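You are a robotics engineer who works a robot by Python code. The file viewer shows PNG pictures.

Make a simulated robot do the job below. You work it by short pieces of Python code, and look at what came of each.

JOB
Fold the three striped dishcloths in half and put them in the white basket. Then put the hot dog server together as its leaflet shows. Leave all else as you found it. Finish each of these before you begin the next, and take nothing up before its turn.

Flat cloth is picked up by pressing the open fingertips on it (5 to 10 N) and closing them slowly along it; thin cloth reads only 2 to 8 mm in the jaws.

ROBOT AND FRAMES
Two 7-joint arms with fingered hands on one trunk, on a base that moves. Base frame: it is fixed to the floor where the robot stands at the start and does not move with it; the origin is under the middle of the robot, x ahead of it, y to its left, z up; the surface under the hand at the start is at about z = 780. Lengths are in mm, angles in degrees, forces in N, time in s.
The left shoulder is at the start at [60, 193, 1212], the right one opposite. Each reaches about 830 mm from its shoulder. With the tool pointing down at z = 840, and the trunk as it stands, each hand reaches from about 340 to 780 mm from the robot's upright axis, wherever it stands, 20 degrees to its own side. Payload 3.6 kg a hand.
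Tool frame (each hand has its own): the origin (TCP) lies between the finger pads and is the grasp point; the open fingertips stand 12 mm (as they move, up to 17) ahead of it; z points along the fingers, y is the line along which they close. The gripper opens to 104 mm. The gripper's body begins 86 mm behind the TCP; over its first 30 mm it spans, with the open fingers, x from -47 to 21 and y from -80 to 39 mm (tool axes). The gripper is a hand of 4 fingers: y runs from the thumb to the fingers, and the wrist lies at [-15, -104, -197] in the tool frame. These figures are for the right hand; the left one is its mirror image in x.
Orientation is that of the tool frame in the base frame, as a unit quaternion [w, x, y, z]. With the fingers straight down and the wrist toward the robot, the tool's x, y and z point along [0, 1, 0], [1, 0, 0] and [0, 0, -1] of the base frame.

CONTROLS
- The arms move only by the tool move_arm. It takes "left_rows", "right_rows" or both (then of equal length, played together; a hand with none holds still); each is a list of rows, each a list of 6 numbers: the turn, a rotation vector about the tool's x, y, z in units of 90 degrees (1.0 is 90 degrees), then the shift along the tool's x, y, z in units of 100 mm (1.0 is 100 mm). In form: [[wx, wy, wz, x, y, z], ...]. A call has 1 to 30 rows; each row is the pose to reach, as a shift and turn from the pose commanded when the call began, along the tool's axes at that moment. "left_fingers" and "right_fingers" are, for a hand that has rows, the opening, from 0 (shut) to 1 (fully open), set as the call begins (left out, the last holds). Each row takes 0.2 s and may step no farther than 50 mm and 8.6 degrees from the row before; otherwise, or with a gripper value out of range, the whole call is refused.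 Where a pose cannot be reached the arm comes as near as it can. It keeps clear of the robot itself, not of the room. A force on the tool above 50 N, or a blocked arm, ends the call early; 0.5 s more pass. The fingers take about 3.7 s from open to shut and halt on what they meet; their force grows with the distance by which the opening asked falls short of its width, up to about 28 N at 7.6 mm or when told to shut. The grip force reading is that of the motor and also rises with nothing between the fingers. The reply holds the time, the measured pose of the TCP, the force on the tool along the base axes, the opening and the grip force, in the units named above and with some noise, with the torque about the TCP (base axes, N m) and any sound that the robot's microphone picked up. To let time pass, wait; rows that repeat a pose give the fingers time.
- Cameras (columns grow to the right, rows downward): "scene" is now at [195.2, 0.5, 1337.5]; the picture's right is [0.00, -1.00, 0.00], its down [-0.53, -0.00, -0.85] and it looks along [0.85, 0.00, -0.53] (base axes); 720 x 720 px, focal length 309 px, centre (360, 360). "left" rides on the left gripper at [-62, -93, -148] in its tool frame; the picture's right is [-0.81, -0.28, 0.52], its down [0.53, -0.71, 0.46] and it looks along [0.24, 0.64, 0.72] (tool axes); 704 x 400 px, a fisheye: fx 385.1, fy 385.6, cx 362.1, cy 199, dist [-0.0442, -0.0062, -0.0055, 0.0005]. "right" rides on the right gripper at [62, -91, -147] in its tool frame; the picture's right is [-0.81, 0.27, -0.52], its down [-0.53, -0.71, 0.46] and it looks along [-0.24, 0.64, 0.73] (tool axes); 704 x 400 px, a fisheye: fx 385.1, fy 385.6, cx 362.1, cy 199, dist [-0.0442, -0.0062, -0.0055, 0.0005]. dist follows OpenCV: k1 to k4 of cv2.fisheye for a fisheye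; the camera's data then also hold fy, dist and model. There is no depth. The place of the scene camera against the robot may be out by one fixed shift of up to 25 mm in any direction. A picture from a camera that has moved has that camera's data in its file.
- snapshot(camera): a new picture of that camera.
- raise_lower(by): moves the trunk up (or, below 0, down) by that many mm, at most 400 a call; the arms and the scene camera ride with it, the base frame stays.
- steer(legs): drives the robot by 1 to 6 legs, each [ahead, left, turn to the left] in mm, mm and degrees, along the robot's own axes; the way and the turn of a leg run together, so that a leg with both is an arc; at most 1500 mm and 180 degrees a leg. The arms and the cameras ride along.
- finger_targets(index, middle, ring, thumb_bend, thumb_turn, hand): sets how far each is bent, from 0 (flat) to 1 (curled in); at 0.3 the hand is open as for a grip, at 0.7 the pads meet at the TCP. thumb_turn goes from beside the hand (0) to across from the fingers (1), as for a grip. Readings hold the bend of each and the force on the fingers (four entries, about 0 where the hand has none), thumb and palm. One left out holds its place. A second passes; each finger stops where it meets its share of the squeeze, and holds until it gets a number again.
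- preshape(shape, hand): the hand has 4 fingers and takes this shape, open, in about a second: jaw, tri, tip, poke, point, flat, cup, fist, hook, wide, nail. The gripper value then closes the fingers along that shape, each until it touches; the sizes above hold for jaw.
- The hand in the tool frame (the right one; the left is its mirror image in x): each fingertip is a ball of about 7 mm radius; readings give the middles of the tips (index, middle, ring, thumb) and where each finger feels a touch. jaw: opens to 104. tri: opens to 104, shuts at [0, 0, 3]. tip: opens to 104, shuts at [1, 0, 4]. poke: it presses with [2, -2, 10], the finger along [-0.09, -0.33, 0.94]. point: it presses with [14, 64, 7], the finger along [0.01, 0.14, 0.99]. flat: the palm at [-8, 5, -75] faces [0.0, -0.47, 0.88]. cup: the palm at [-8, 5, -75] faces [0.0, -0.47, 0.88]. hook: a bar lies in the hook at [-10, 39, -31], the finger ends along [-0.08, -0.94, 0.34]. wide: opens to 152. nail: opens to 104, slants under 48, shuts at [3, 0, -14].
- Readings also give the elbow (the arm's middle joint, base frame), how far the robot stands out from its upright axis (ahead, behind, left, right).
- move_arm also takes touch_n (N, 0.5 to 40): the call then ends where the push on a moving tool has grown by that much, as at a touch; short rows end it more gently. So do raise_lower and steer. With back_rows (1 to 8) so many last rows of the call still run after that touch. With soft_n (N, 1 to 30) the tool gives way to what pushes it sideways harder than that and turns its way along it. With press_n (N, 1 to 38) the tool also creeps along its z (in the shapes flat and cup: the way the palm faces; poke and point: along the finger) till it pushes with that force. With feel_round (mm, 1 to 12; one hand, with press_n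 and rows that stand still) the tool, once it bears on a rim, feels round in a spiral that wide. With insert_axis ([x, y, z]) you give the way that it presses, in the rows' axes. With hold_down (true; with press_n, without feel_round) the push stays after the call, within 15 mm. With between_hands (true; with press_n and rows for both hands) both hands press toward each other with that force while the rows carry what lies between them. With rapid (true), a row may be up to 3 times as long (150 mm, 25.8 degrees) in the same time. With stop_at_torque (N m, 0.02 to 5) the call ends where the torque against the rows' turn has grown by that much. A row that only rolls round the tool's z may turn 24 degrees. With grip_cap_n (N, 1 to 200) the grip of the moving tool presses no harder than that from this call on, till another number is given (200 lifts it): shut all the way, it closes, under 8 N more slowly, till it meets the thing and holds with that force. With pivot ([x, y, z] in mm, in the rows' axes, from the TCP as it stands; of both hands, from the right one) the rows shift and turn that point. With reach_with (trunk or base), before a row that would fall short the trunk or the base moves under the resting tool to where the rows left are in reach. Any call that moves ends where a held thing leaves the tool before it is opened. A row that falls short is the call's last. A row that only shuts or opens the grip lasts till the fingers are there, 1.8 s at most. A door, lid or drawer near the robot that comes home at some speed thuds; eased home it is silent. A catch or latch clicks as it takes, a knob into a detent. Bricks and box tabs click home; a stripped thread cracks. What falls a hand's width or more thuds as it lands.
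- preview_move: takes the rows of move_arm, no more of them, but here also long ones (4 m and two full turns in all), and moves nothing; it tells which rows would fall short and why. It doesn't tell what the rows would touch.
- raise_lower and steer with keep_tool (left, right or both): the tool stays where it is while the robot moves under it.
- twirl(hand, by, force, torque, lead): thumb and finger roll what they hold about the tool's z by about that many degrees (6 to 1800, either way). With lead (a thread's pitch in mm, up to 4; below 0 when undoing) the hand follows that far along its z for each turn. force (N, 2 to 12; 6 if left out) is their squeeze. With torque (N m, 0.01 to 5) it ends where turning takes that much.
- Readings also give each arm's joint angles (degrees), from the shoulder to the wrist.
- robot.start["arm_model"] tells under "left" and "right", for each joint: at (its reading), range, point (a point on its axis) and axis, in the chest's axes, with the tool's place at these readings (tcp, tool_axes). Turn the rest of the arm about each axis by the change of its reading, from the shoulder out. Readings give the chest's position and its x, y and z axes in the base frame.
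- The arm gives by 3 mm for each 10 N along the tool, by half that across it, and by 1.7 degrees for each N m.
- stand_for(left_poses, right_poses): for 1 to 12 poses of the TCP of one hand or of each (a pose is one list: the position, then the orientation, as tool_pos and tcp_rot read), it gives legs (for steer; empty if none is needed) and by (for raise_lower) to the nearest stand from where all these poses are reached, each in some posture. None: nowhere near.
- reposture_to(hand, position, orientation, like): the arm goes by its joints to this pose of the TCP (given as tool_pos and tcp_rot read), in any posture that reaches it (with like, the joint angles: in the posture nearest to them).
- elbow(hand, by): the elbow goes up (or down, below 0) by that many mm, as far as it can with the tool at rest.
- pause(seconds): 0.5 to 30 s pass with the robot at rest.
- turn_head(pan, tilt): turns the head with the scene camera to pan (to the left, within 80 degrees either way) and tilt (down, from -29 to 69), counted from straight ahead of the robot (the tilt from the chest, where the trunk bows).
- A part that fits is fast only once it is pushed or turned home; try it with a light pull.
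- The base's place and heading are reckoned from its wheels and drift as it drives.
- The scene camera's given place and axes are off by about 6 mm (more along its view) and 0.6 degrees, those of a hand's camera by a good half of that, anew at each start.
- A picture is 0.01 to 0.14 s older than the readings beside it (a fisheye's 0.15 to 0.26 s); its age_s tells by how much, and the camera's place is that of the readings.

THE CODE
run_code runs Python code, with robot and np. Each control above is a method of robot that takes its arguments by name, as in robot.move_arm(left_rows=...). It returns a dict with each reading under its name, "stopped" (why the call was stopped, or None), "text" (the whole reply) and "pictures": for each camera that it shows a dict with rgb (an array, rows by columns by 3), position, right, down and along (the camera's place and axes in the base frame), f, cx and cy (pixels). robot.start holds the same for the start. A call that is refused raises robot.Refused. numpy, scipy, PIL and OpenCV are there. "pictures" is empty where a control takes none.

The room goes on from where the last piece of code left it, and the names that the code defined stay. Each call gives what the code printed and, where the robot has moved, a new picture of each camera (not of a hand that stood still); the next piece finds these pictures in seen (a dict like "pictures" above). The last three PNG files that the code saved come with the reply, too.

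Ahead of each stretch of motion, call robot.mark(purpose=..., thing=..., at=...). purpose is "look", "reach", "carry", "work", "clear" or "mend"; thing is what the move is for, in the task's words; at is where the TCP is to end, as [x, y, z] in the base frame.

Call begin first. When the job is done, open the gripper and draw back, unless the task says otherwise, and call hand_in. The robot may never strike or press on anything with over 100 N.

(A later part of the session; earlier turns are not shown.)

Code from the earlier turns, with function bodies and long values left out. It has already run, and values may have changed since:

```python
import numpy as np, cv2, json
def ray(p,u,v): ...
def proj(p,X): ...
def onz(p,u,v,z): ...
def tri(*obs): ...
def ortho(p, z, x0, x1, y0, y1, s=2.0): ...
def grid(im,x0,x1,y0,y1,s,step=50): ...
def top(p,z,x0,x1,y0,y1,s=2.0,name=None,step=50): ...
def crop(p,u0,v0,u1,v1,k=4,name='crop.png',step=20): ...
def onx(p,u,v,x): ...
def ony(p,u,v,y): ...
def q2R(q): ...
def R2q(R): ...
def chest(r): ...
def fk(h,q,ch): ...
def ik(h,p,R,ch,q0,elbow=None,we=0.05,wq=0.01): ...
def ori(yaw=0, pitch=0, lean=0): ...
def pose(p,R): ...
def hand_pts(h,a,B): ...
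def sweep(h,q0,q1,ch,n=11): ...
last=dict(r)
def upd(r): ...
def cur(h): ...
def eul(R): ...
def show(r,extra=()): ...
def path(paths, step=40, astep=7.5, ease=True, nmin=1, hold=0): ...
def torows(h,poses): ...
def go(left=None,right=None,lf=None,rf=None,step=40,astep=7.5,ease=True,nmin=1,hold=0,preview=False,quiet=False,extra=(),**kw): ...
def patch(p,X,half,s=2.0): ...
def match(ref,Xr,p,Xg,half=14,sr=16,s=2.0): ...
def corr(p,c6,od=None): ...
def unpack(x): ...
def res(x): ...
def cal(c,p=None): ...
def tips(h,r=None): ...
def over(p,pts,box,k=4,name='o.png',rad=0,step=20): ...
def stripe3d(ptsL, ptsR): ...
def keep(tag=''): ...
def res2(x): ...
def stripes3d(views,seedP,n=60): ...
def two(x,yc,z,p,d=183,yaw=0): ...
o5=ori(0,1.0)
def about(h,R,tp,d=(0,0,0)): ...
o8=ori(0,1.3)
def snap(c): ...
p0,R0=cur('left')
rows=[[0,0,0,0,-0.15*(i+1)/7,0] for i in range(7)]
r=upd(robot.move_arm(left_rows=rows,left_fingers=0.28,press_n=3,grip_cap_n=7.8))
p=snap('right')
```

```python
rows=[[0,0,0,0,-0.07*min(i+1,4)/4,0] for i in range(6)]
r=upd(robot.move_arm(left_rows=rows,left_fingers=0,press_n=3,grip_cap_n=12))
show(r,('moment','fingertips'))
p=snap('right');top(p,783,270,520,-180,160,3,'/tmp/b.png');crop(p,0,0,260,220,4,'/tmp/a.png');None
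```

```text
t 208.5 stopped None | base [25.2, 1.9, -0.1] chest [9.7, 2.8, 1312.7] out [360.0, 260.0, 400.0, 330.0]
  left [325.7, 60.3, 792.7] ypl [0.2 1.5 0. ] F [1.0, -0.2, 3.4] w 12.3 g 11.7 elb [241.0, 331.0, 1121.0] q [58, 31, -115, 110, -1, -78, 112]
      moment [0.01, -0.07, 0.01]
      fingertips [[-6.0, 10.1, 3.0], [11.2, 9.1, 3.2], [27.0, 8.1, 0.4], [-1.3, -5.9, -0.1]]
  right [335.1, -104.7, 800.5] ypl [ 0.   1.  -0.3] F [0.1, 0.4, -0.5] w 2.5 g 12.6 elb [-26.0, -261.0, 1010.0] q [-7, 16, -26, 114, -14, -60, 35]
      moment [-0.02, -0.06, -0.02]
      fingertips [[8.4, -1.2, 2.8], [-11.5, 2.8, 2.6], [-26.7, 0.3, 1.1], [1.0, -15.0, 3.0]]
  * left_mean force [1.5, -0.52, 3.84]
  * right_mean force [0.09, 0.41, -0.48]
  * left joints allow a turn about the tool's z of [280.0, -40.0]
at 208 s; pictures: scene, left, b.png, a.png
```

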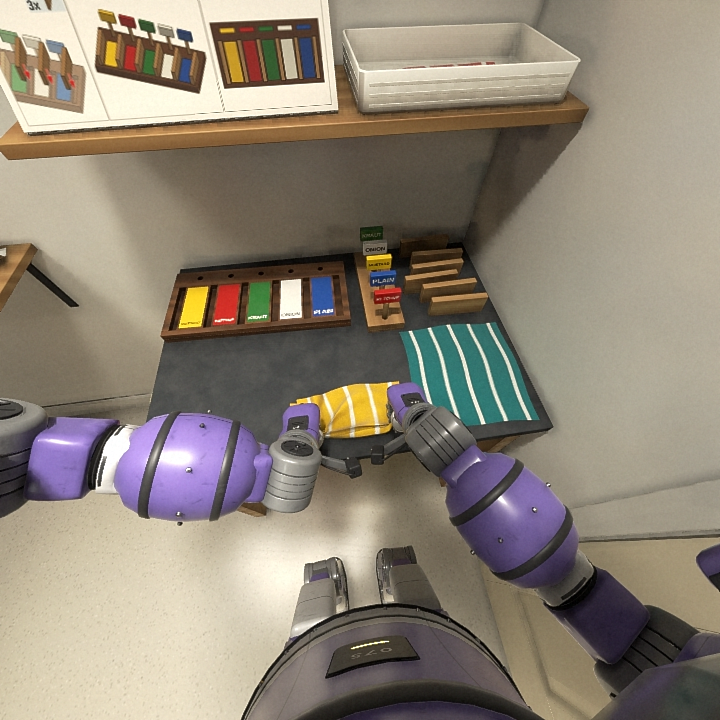

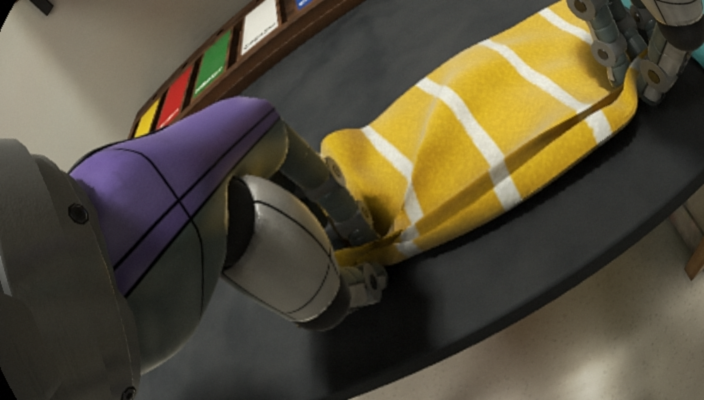

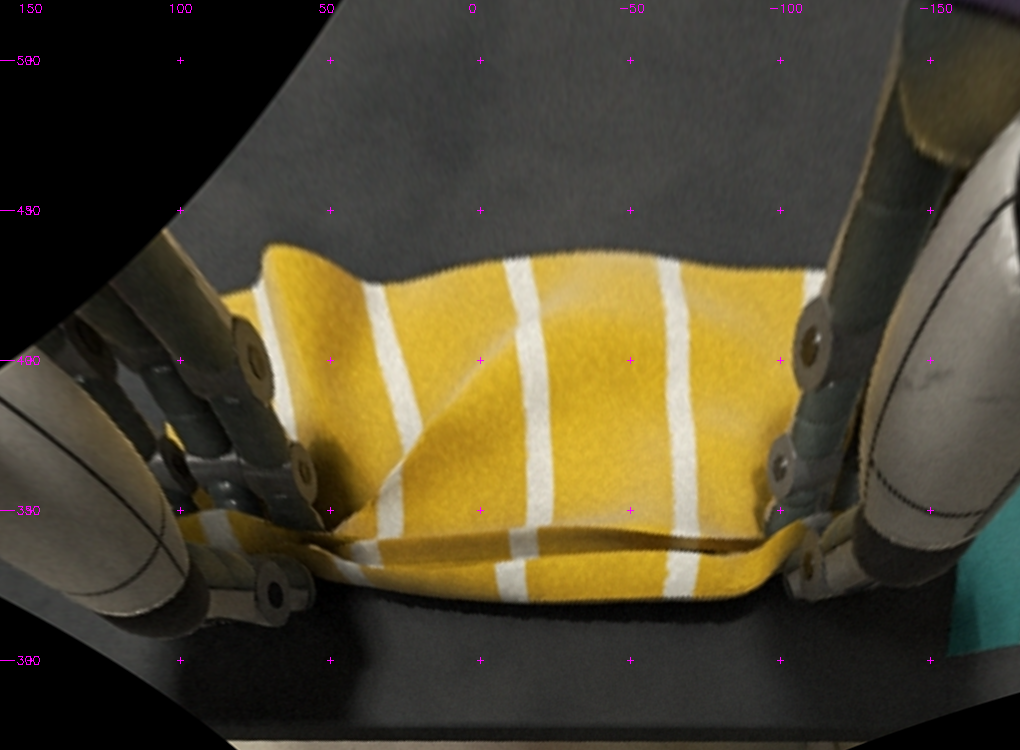

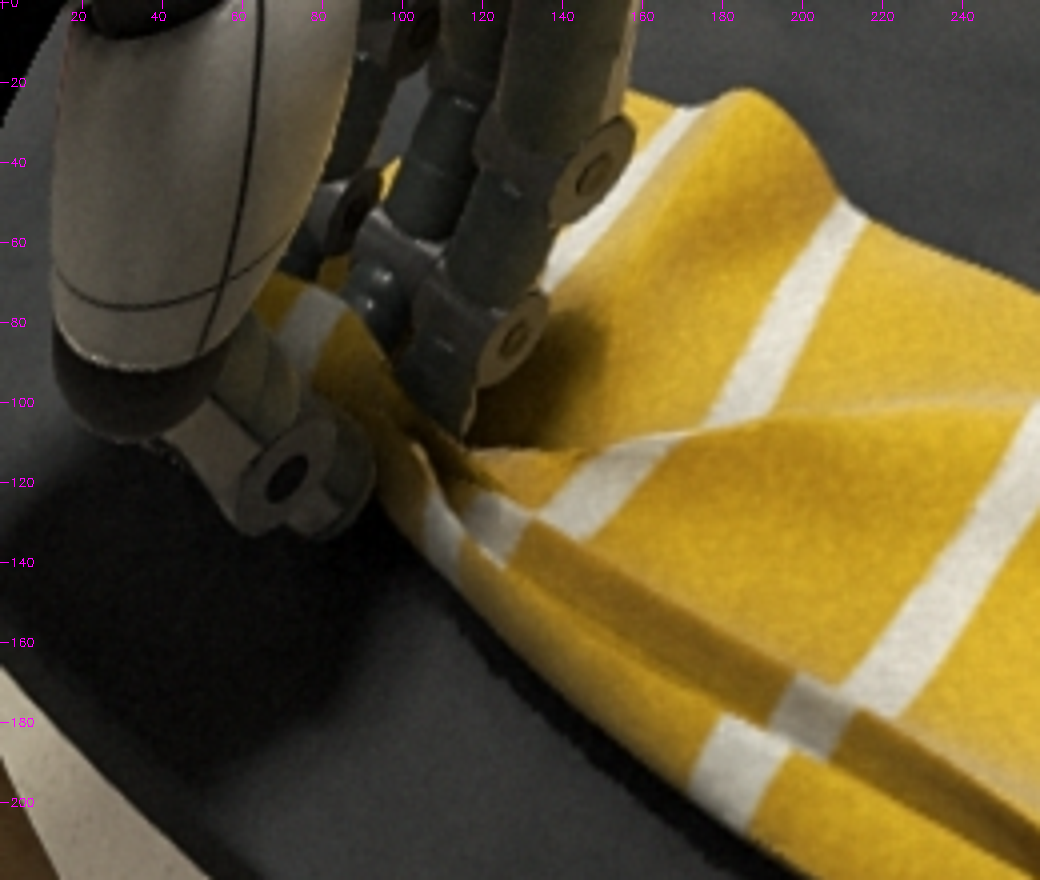

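```python
robot.mark(purpose='carry',thing='yellow dishcloth',at=[402,-22,950])
r=go(left=[((330,60,815),o5),((370,60,880),o5),((402,60,950),o5)],right=[((336,-105,818),o5),((372,-105,880),o5),((402,-105,950),o5)],step=14,extra=('fingertips',))
```

```text
t 211.8 stopped None | base [25.2, 1.9, -0.1] chest [10.0, 2.8, 1312.4] out [430.0, 260.0, 420.0, 310.0]
  left [401.2, 59.5, 947.8] ypl [ 0.2  0.7 -0.1] F [0.3, -0.3, -0.3] w 7.0 g 12.2 elb [280.0, 356.0, 1209.0] q [77, 36, -102, 124, 24, -83, 98]
      fingertips [[-5.5, 10.0, 4.4], [10.9, 8.0, 2.8], [27.1, 5.6, 0.5], [-1.5, -6.1, 1.1]]
  right [402.1, -104.9, 950.2] ypl [0.2 1.1 0.2] F [-0.2, 0.4, -0.3] w 2.5 g 12.0 elb [74.0, -243.0, 1004.0] q [11, 12, -23, 127, -4, -91, 25]
      fingertips [[8.4, -1.2, 2.8], [-11.5, 2.8, 2.6], [-26.7, 0.3, 1.1], [1.0, -15.0, 3.0]]
  * left joints allow a turn about the tool's z of [70.0, -80.0]
  * right joints allow a turn about the tool's z of [30.0, -240.0]
at 212 s; pictures: scene, right, left
```

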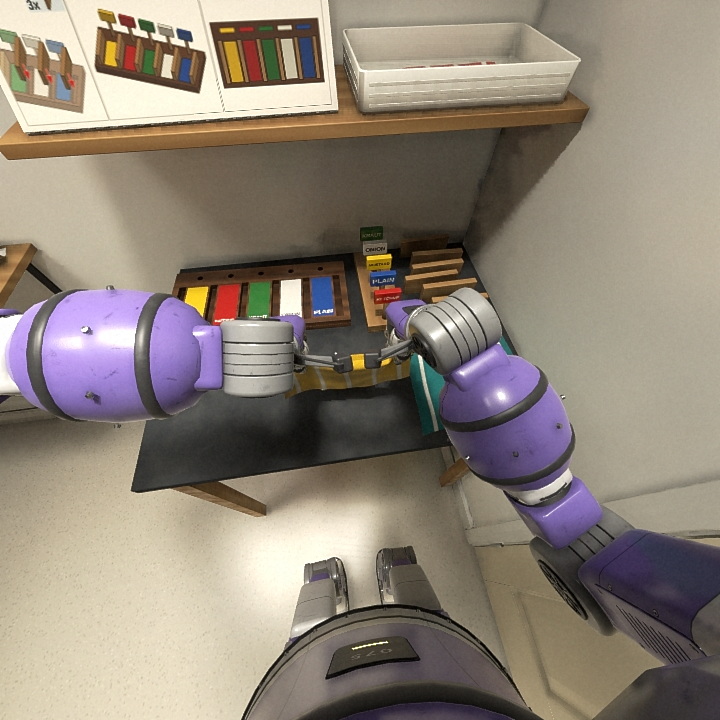

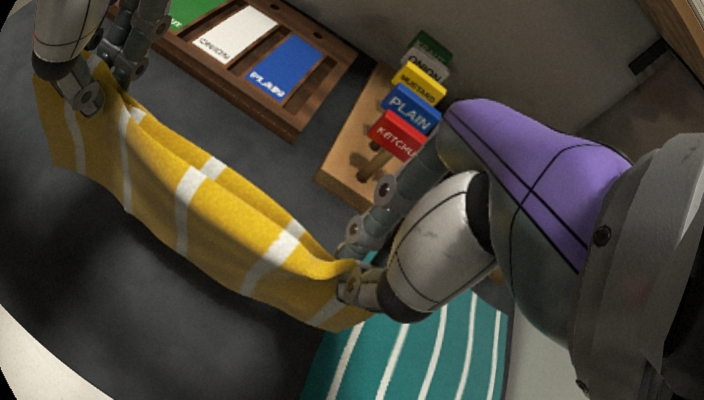

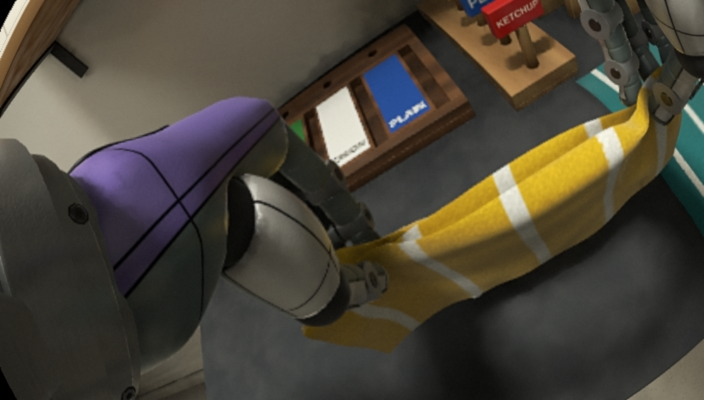

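```python
L=cal('left');Rr=cal('right');Sc=cal('scene')
crop(seen['left'],280,220,560,390,4,'/tmp/a.png');crop(seen['right'],10,40,260,300,4,'/tmp/b.png');crop(seen['scene'],270,330,440,420,6,'/tmp/c.png')
print(tri((L,392,352),(Rr,53,164)))
print(tri((L,672,166),(Rr,335,333)))
print(tri((L,543,262),(Rr,182,256)))
```

```text
(array([385.4,  93.2, 866.8]), array([0.2, 0.2]))
(array([ 398.6, -142.1,  853.1]), array([3., 3.]))
(array([399.3, -20.8, 840.8]), array([0.2, 0.2]))
at 212 s; pictures: a.png, b.png, c.png
```

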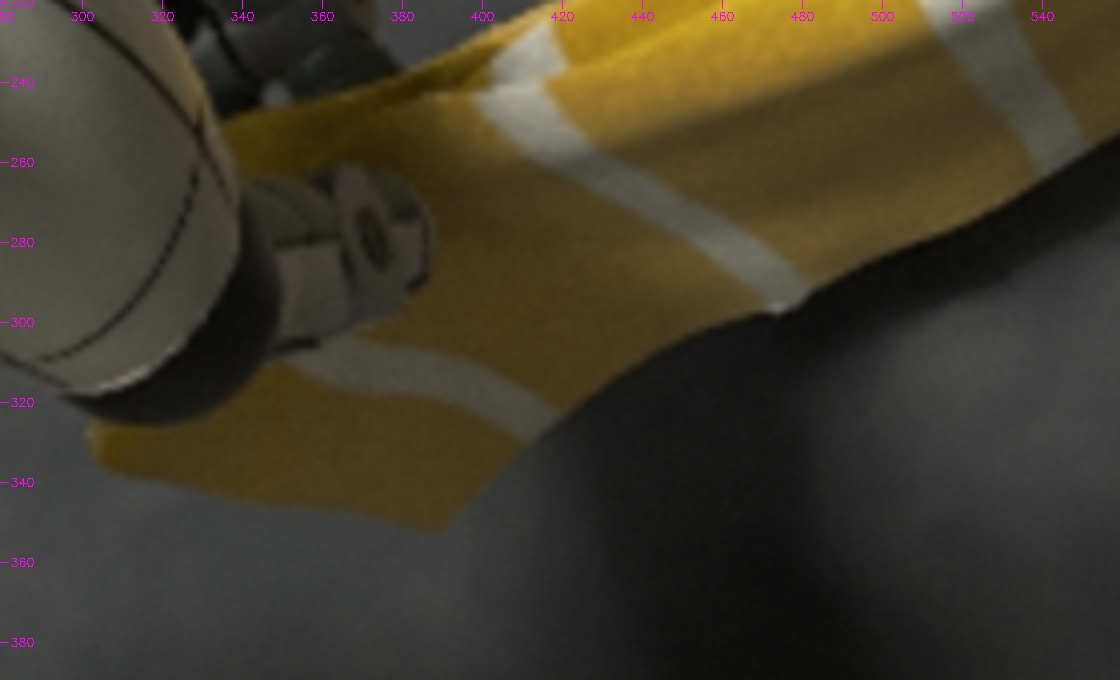

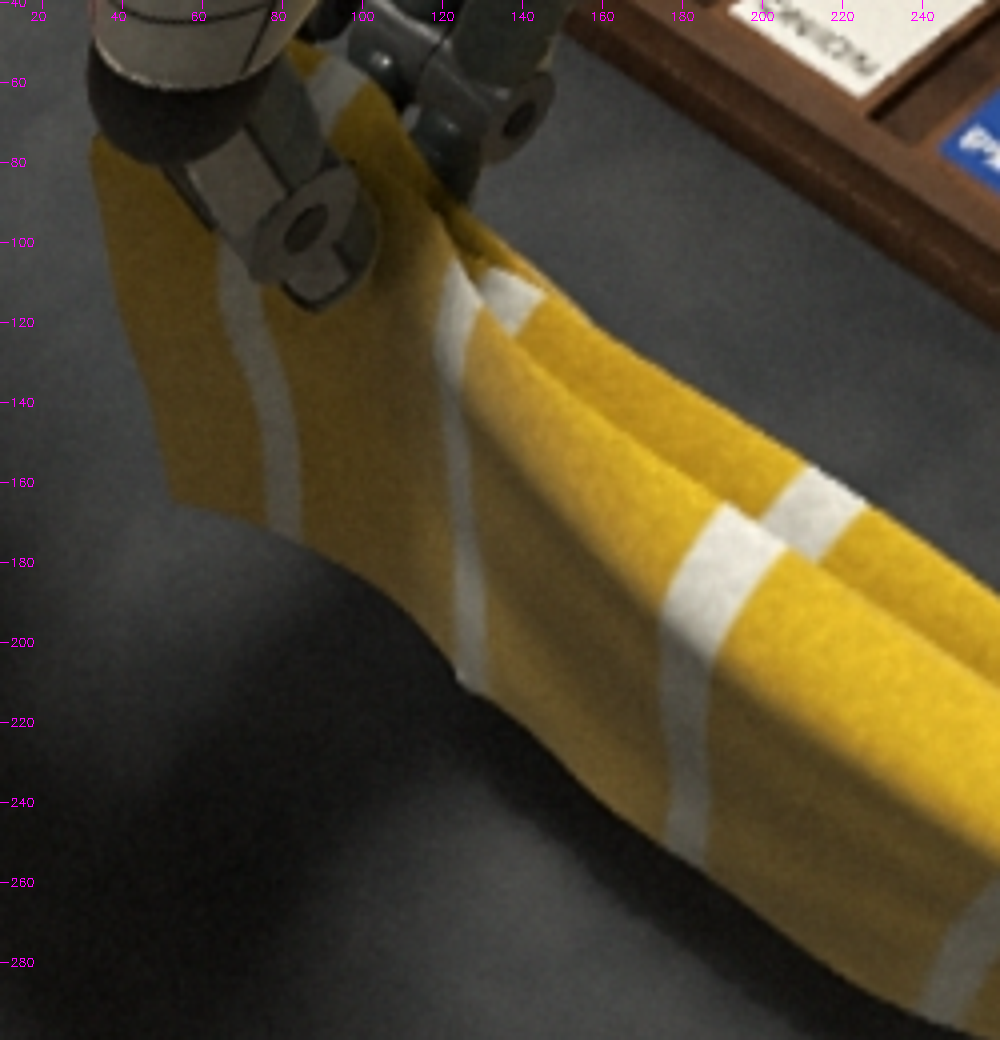

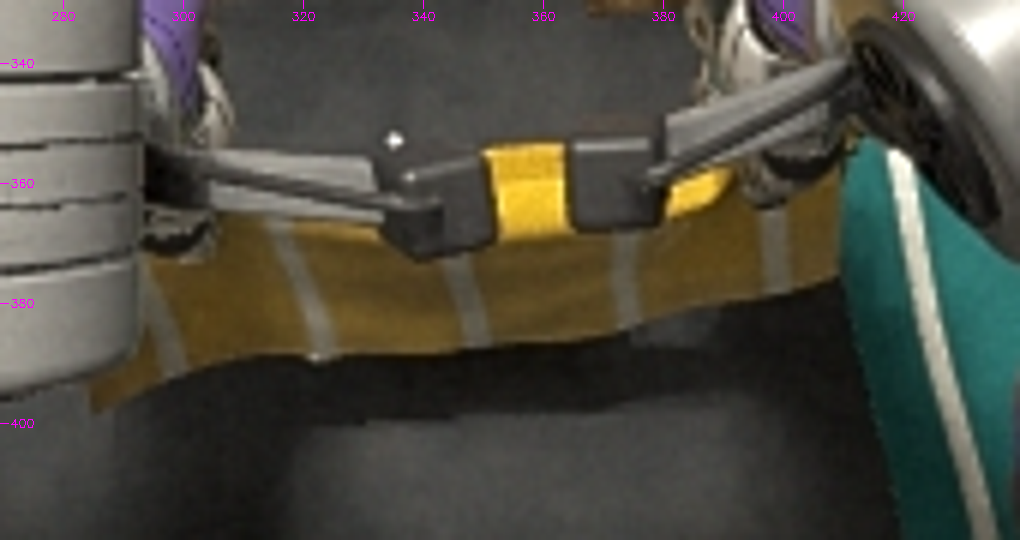

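```python
def two2(wps,d):
    a=[two(*w,d=d) for w in wps]
    return [x[0] for x in a],[x[1] for x in a]
Lw,Rw=two2([(430,-70,1050,10),(490,-160,1220,28),(545,-208,1370,42),(600,-220,1402,45)],165)
go(left=Lw,right=Rw,step=28,preview=True)
```

```text
21 rows: every row is in reach
left fingertips at the last pose, as now bent (base frame): [[609.0, -144.0, 1407.0], [607.0, -127.0, 1406.0], [603.0, -111.0, 1406.0], [595.0, -140.0, 1398.0]]
right fingertips at the last pose, as now bent (base frame): [[601.0, -297.0, 1398.0], [604.0, -316.0, 1401.0], [600.0, -332.0, 1400.0], [591.0, -304.0, 1388.0]]
at 212 s; pictures: scene
```

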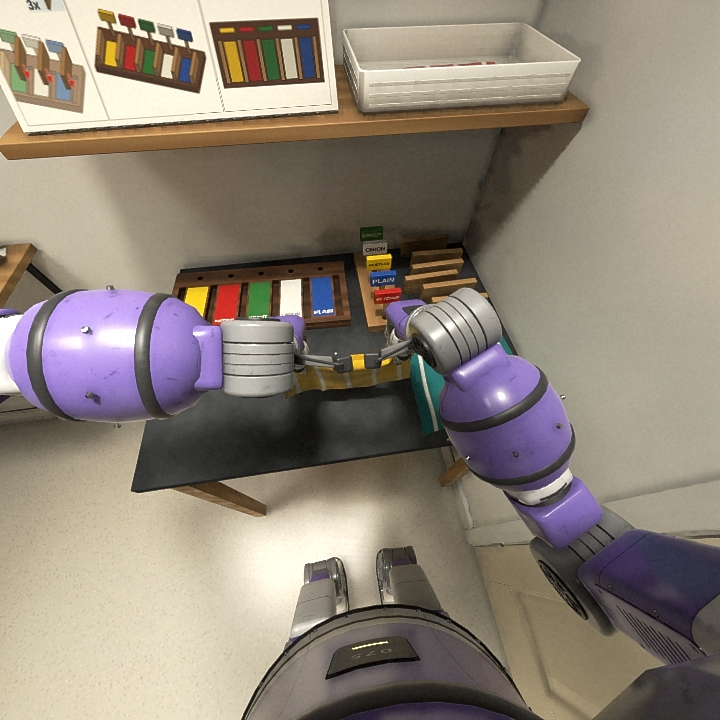

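```python
q=np.array(last['right_joint angles']);ch=chest(last)
out=path({'left':Lw,'right':Rw},28,7.5,True,1,0)
for p,R in out['right']:
    q,e1,e2,pts=ik('right',p,R,ch,q)
    print(np.round(p),np.round(q),np.round(pts[3]),round(e1,1))
```

```text
[ 405. -111.  963.] [ 12.  13. -22. 129.  -3. -92.  24.] [  78. -247. 1005.] 0.0
[ 412. -122.  987.] [ 14.  13. -20. 131.  -1. -94.  23.] [  87. -253. 1008.] 0.0
[ 418. -133. 1011.] [ 16.  14. -18. 134.   1. -96.  22.] [  97. -259. 1012.] 0.0
[ 425. -145. 1034.] [ 18.  15. -16. 135.   3. -97.  22.] [ 109. -264. 1016.] 0.0
[ 432. -156. 1057.] [ 20.  16. -13. 137.   5. -99.  21.] [ 121. -270. 1021.] 0.0
[ 440. -169. 1081.] [ 23.  17. -10. 138.   8. -99.  20.] [ 132. -277. 1027.] 0.0
[ 448. -182. 1104.] [  25.   18.   -8.  138.   10. -100.   19.] [ 144. -284. 1034.] 0.0
[ 456. -195. 1127.] [  28.   19.   -5.  138.   13. -100.   18.] [ 155. -291. 1041.] 0.0
[ 464. -208. 1149.] [  30.   20.   -2.  138.   16. -100.   16.] [ 167. -297. 1050.] 0.0
[ 473. -220. 1173.] [  33.   21.    0.  137.   18. -100.   15.] [ 179. -304. 1059.] 0.0
[ 481. -232. 1196.] [  36.   22.    2.  136.   20. -100.   14.] [ 190. -309. 1069.] 0.0
[ 490. -242. 1220.] [ 39.  23.   4. 135.  22. -99.  13.] [ 202. -314. 1080.] 0.0
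[ 498. -252. 1245.] [ 43.  24.   5. 133.  23. -99.  13.] [ 215. -319. 1093.] 0.0
[ 505. -260. 1272.] [ 47.  25.   6. 131.  24. -99.  12.] [ 229. -323. 1108.] 0.0
[ 513. -269. 1299.] [ 51.  25.   6. 128.  26. -98.  11.] [ 241. -327. 1124.] 0.0
[ 521. -276. 1325.] [ 55.  26.   6. 126.  26. -97.  10.] [ 252. -330. 1140.] 0.0
[ 531. -284. 1349.] [ 58.  26.   6. 123.  27. -96.   9.] [ 261. -332. 1154.] 0.0
[ 544. -290. 1368.] [ 61.  26.   6. 119.  26. -93.   8.] [ 268. -332. 1165.] 0.0
[ 562. -296. 1384.] [ 64.  26.   5. 115.  26. -90.   7.] [ 276. -331. 1178.] 0.0
[ 588. -301. 1397.] [ 67.  25.   3. 108.  25. -85.   5.] [ 284. -327. 1190.] 0.0
[ 600. -302. 1402.] [ 68.  25.   3. 105.  25. -83.   4.] [ 288. -325. 1196.] 0.0
at 212 s; pictures: none, as the robot has not moved
```

```python
robot.mark(purpose='carry',thing='yellow dishcloth',at=[600,-220,1402])
r=go(left=Lw[:2],right=Rw[:2],step=28)
if r['stands out'][3]<=395 and not r['stopped']:
    r=go(left=Lw[2:],right=Rw[2:],step=28)
```

```text
t 215.4 stopped None | base [25.2, 1.9, -0.1] chest [9.8, 2.7, 1312.5] out [500.0, 260.0, 280.0, 380.0]
  left [489.2, -77.6, 1220.7] ypl [-0.2 28.1  0.2] F [-0.3, -0.7, -0.1] w 7.0 g 12.2 elb [342.0, 225.0, 1333.0] q [102, 11, -87, 114, 30, -103, 94]
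  right [489.7, -244.0, 1219.6] ypl [-0.4 28.   0.1] F [0.1, 0.2, -0.5] w 2.2 g 11.8 elb [201.0, -316.0, 1081.0] q [39, 23, 4, 134, 22, -99, 14]
  * left joints allow a turn about the tool's z of [250.0, -80.0]
  * right joints allow a turn about the tool's z of [40.0, -230.0]
t 218.2 stopped None | base [25.1, 1.9, -0.1] chest [9.1, 2.8, 1312.9] out [600.0, 260.0, 260.0, 390.0]
  left [600.2, -138.0, 1402.0] ypl [-0.2 44.9 -0.2] F [0.4, -0.1, -0.4] w 7.0 g 11.7 elb [322.0, 155.0, 1418.0] q [118, -2, -85, 78, 28, -83, 80]
  right [600.3, -302.4, 1401.2] ypl [ 0.4 44.7 -0. ] F [-0.1, -0.4, -1.0] w 2.2 g 12.3 elb [286.0, -328.0, 1197.0] q [68, 26, 2, 105, 26, -83, 4]
  * left joints allow a turn about the tool's z of [110.0, -50.0]
  * right joints allow a turn about the tool's z of [40.0, -150.0]
at 219 s; pictures: scene, right, left
```

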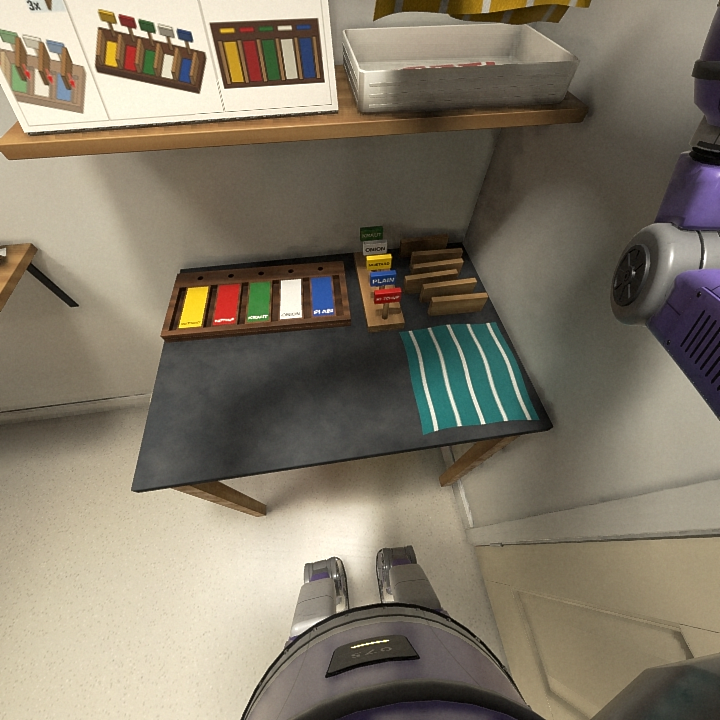

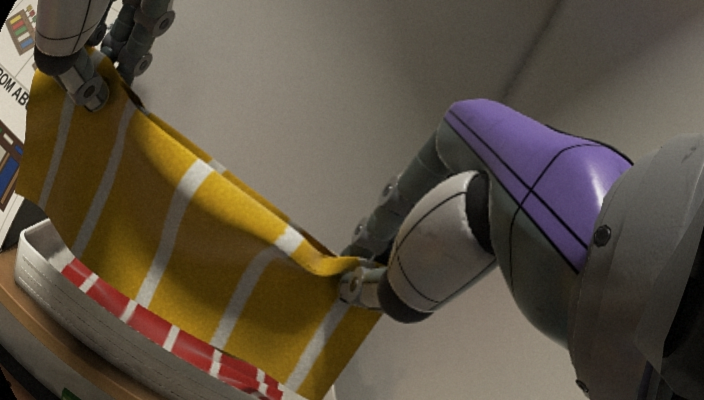

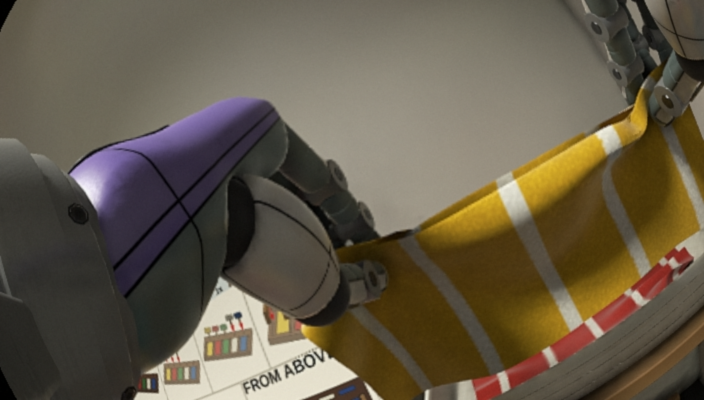

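```python
keep('table_free_1')
robot.mark(purpose='carry',thing='yellow dishcloth',at=[740,-220,1402])
r=upd(robot.turn_head(pan=-28,tilt=18))
r=upd(robot.steer(legs=[[140,0,0]]));show(r)
```

```text
t 222.8 stopped None | base [159.8, 4.1, -0.2] chest [145.2, 2.8, 1312.9] out [600.0, 260.0, 260.0, 390.0]
  left [735.8, -138.8, 1402.5] ypl [-0.3 45.  -0.2] F [0.1, -0.3, 0.2] w 7.0 g 12.2 elb [459.0, 155.0, 1418.0] q [118, -2, -85, 78, 28, -83, 81]
  right [735.6, -303.3, 1402.0] ypl [ 0.3 44.9 -0.1] F [0.3, -0.2, -0.5] w 2.2 g 12.0 elb [422.0, -328.0, 1197.0] q [68, 26, 2, 105, 26, -83, 4]
at 223 s; pictures: scene, right, left
```

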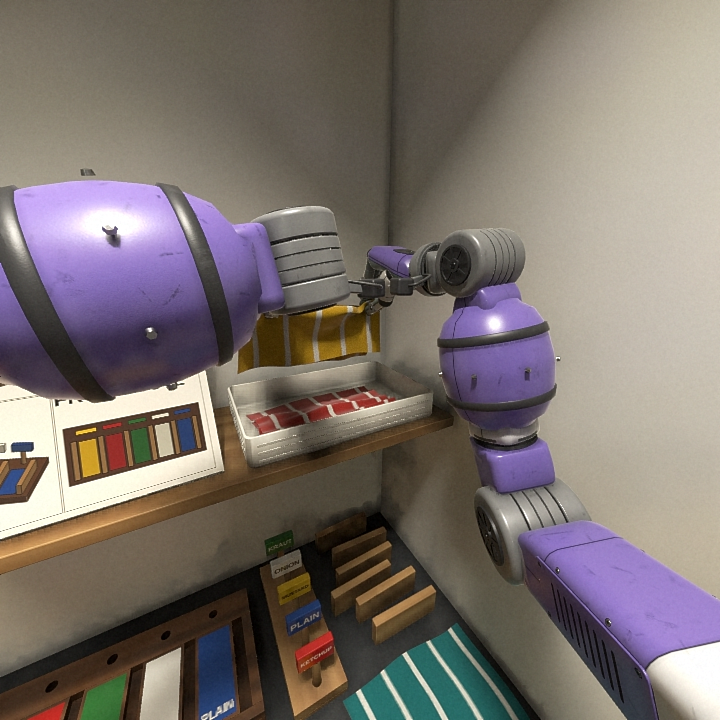

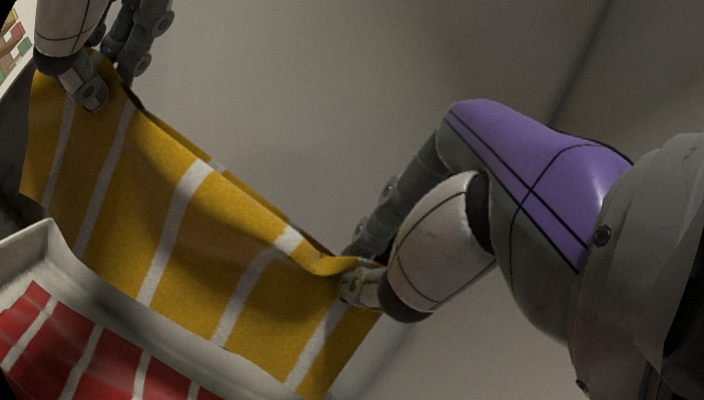

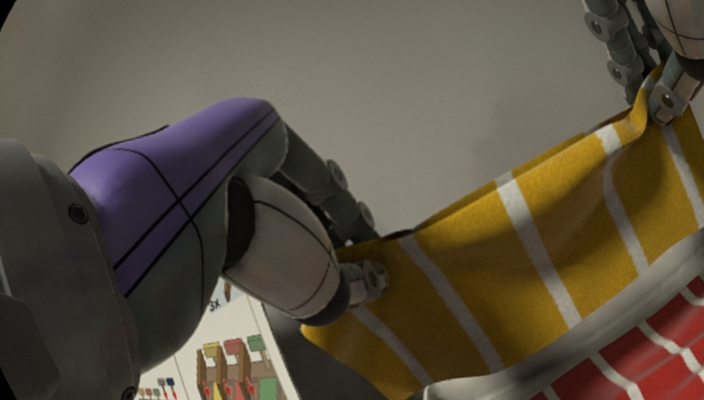

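```python
L=cal('left');Rr=cal('right');Sc=cal('scene')
print('mid bottom',tri((L,574,324),(Rr,143,306)))
print('basket far left rim',tri((L,426,387),(Rr,49,218)))
for uv in [(229,388),(243,438),(433,390),(376,361)]: print(uv,onz(Sc,*uv,1250))
crop(seen['scene'],210,270,460,480,4,'/tmp/a.png');None
```

```text
mid bottom (array([ 751.5, -215.7, 1305.4]), array([0.2, 0.2]))
basket far left rim (array([ 840. ,  -85. , 1255.6]), array([0.1, 0.1]))
(229, 388) [ 842.3  -81.  1250. ]
(243, 438) [ 661.7  -76.7 1250. ]
(433, 390) [ 661.8 -394.8 1250. ]
(376, 361) [ 846.6 -390.4 1250. ]
at 223 s; pictures: a.png
```

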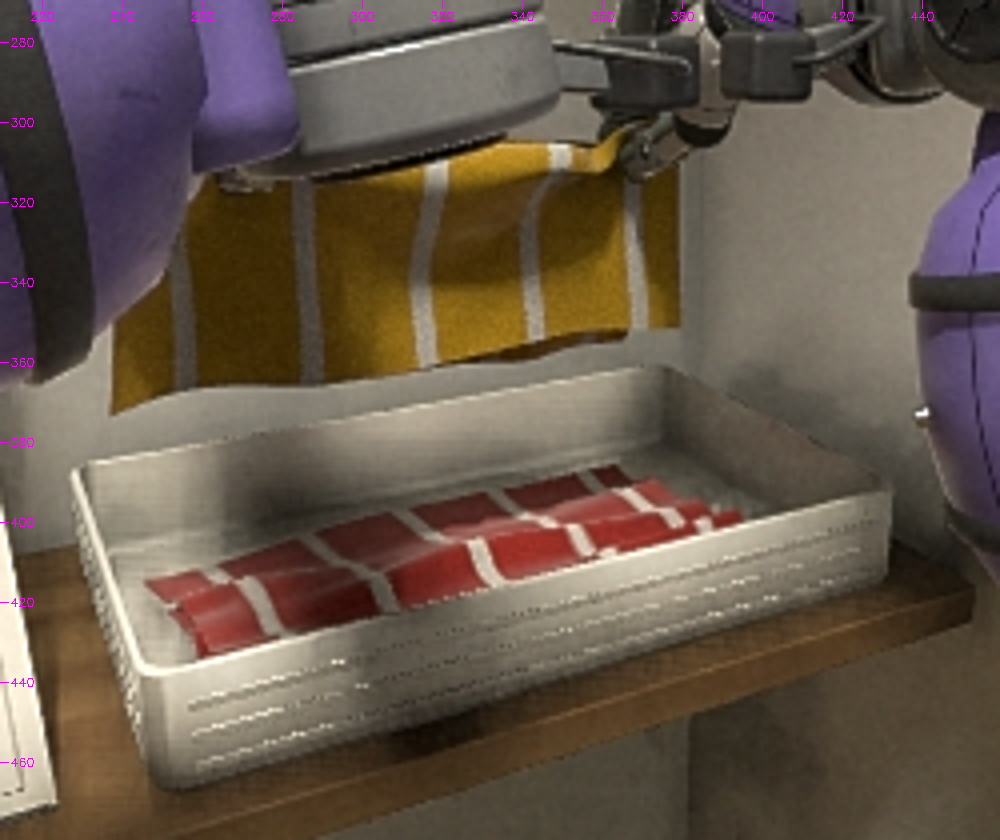

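```python
robot.mark(purpose='carry',thing='yellow dishcloth',at=[722,-239,1235])
Lw,Rw=two2([(790,-237,1385,42),(808,-239,1333,38),(802,-239,1313,35),(762,-239,1273,22),(726,-239,1243,11),(722,-239,1235,9)],165)
go(left=Lw,right=Rw,step=16,preview=True)
r=go(left=Lw,right=Rw,step=16)
```

```text
17 rows: every row is in reach
left fingertips at the last pose, as now bent (base frame): [[734.0, -162.0, 1232.0], [731.0, -145.0, 1233.0], [728.0, -129.0, 1234.0], [718.0, -158.0, 1233.0]]
right fingertips at the last pose, as now bent (base frame): [[723.0, -317.0, 1232.0], [726.0, -333.0, 1233.0], [723.0, -349.0, 1234.0], [708.0, -322.0, 1230.0]]
t 228.2 stopped None | base [160.0, 4.1, -0.2] chest [146.2, 2.8, 1312.9] out [610.0, 260.0, 260.0, 410.0]
  left [722.6, -156.3, 1235.1] ypl [-0.1  9.1 -0.2] F [-0.2, -0.4, -0.3] w 7.0 g 12.3 elb [465.0, 117.0, 1369.0] q [108, -9, -85, 60, 54, -82, 70]
  right [722.5, -321.5, 1234.9] ypl [-0.   8.8  0.1] F [0.6, 0.4, -0.3] w 2.2 g 12.3 elb [411.0, -339.0, 1186.0] q [65, 28, -3, 92, 29, -101, 3]
  * left joints allow a turn about the tool's z of [80.0, -30.0]
  * right joints allow a turn about the tool's z of [40.0, -90.0]
at 228 s; pictures: scene, right, left
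```

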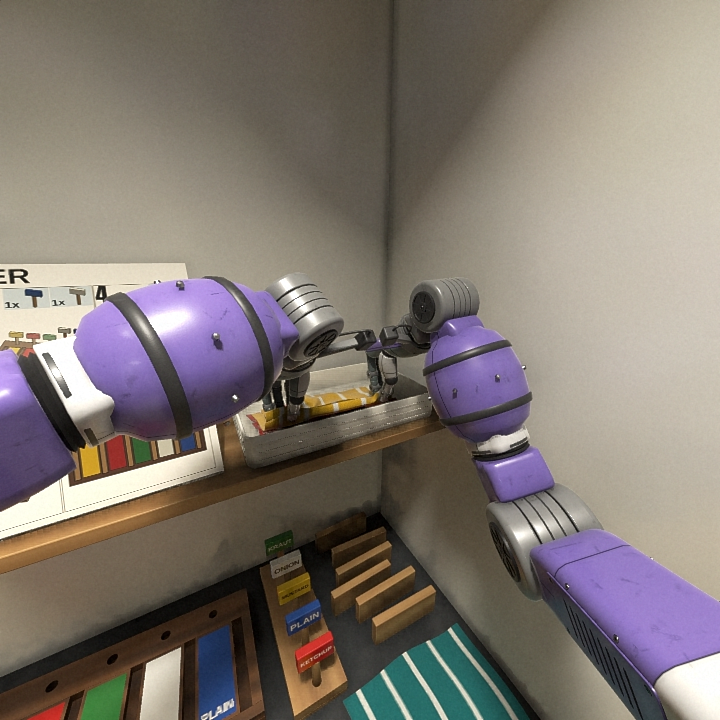

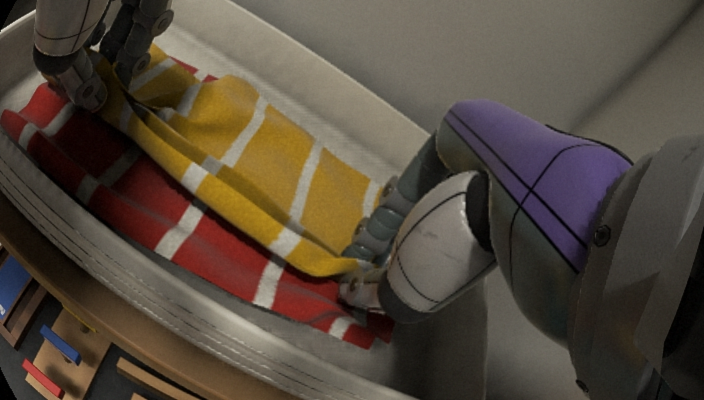

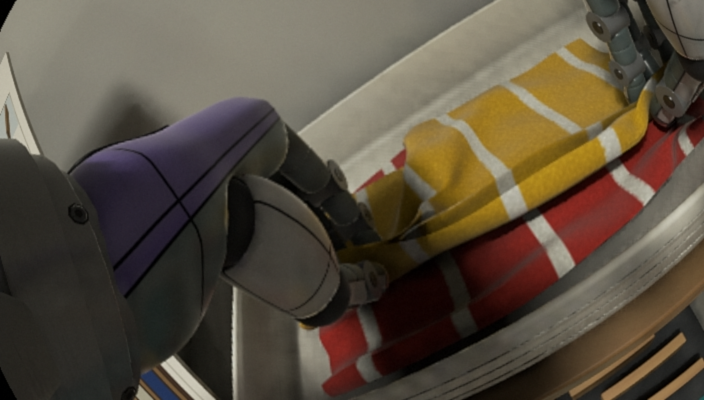

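```python
top(cal('right'),1220,640,870,-410,-60,3,'/tmp/a.png');top(cal('left'),1220,640,870,-410,-60,3,'/tmp/b.png');crop(seen['scene'],220,340,450,480,4,'/tmp/c.png');None
```

```text
at 228 s; pictures: a.png, b.png, c.png
```

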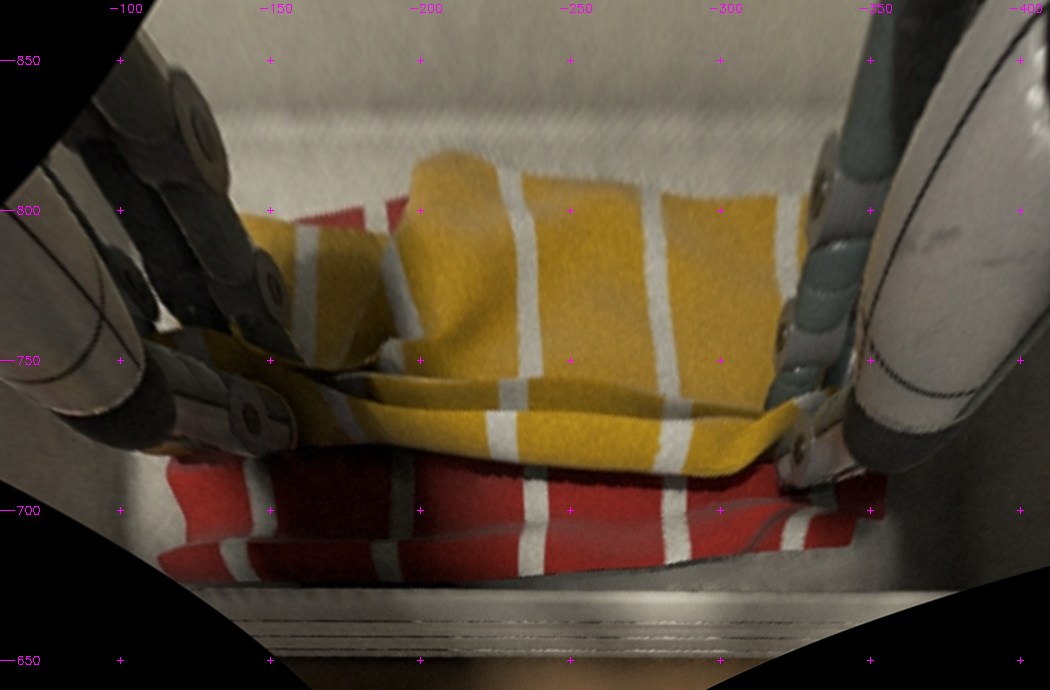

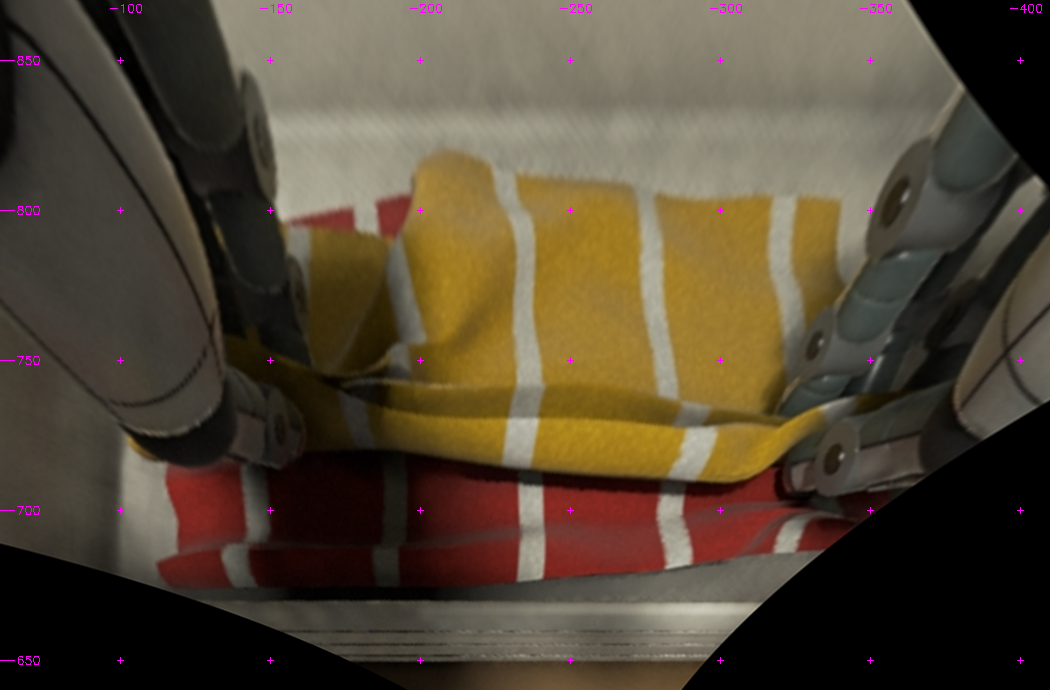

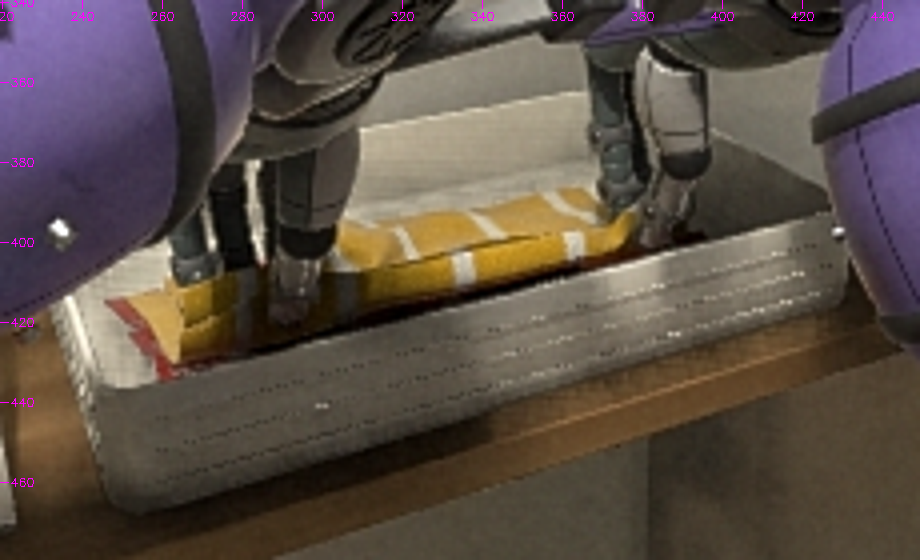

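```python
robot.mark(purpose='clear',thing='yellow dishcloth',at=[712,-236,1320])
Lw,Rw=two2([(716,-239,1235,8),(714,-239,1237,8)],167)
r=go(left=Lw,right=Rw,lf=0.27,rf=0.27,nmin=5,grip_cap_n=200,quiet=True)
print(r['stopped'],r['left_force'],r['right_force'],r['left_width'],r['right_width'])
Lw,Rw=two2([(711,-239,1250,8),(706,-238,1272,10),(705,-234,1320,22)],172)
r=go(left=Lw,right=Rw,step=14)
```

```text
None [0.0, -0.5, -0.2] [-0.1, 0.1, -0.1] 28.8 28.6
t 231.5 stopped None | base [160.1, 4.1, -0.2] chest [146.0, 2.8, 1313.2] out [590.0, 260.0, 260.0, 410.0]
  left [705.0, -148.5, 1320.4] ypl [ 0.2 22.1 -0.2] F [0.0, 0.3, -0.2] w 28.8 g 0.1 elb [455.0, 141.0, 1421.0] q [118, -4, -88, 73, 52, -85, 79]
  right [704.8, -320.0, 1320.1] ypl [-0.1 21.8  0.2] F [0.0, 0.4, -0.5] w 28.6 g 0.1 elb [414.0, -345.0, 1202.0] q [68, 30, 0, 101, 30, -102, 5]
  * left joints allow a turn about the tool's z of [100.0, -40.0]
  * right joints allow a turn about the tool's z of [40.0, -110.0]
at 232 s; pictures: scene, right, left
```

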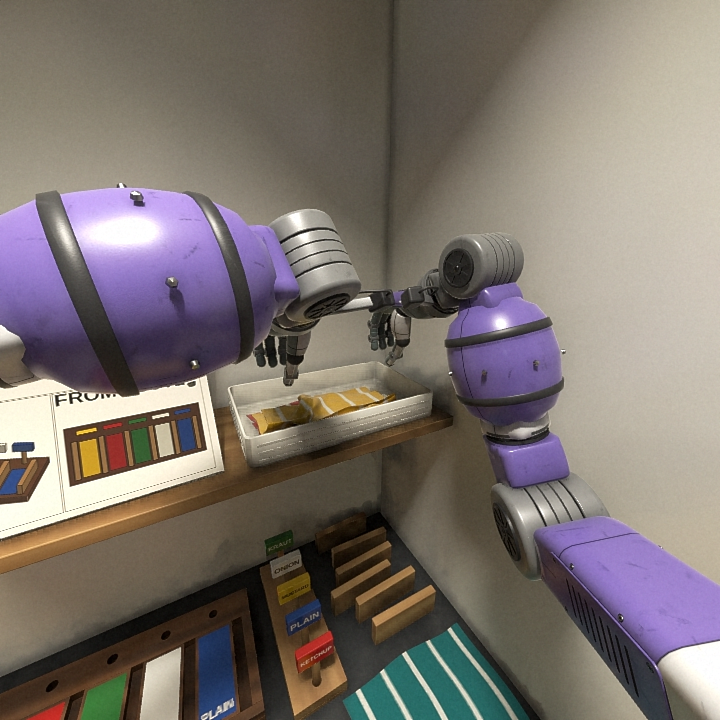

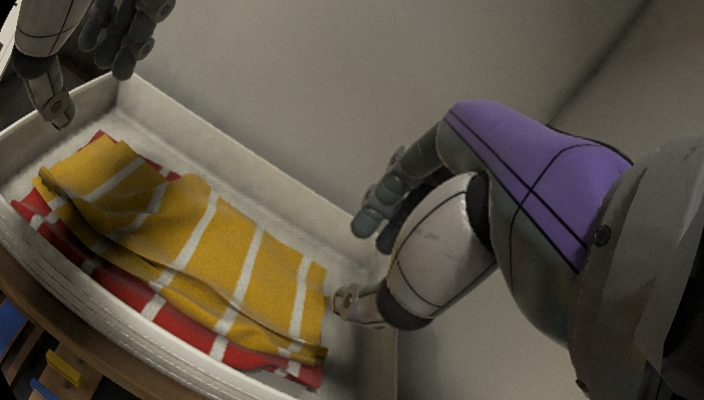

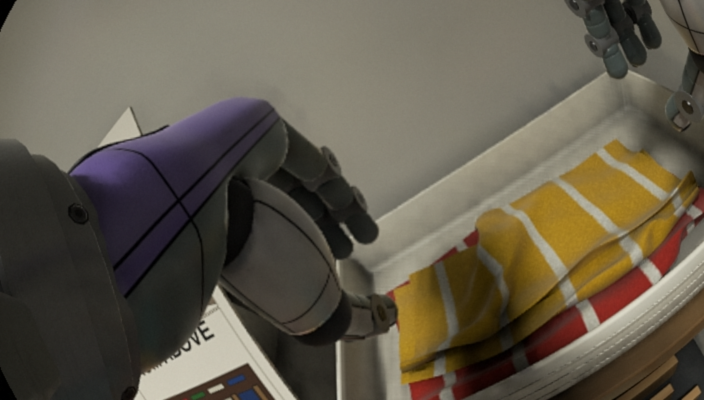

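```python
top(cal('right'),1222,640,870,-410,-60,3,'/tmp/a.png');top(cal('left'),1222,640,870,-410,-60,3,'/tmp/b.png');crop(seen['scene'],220,340,450,480,4,'/tmp/c.png');keep('yellow_in_basket')
```

```text
at 232 s; pictures: a.png, b.png, c.png
```

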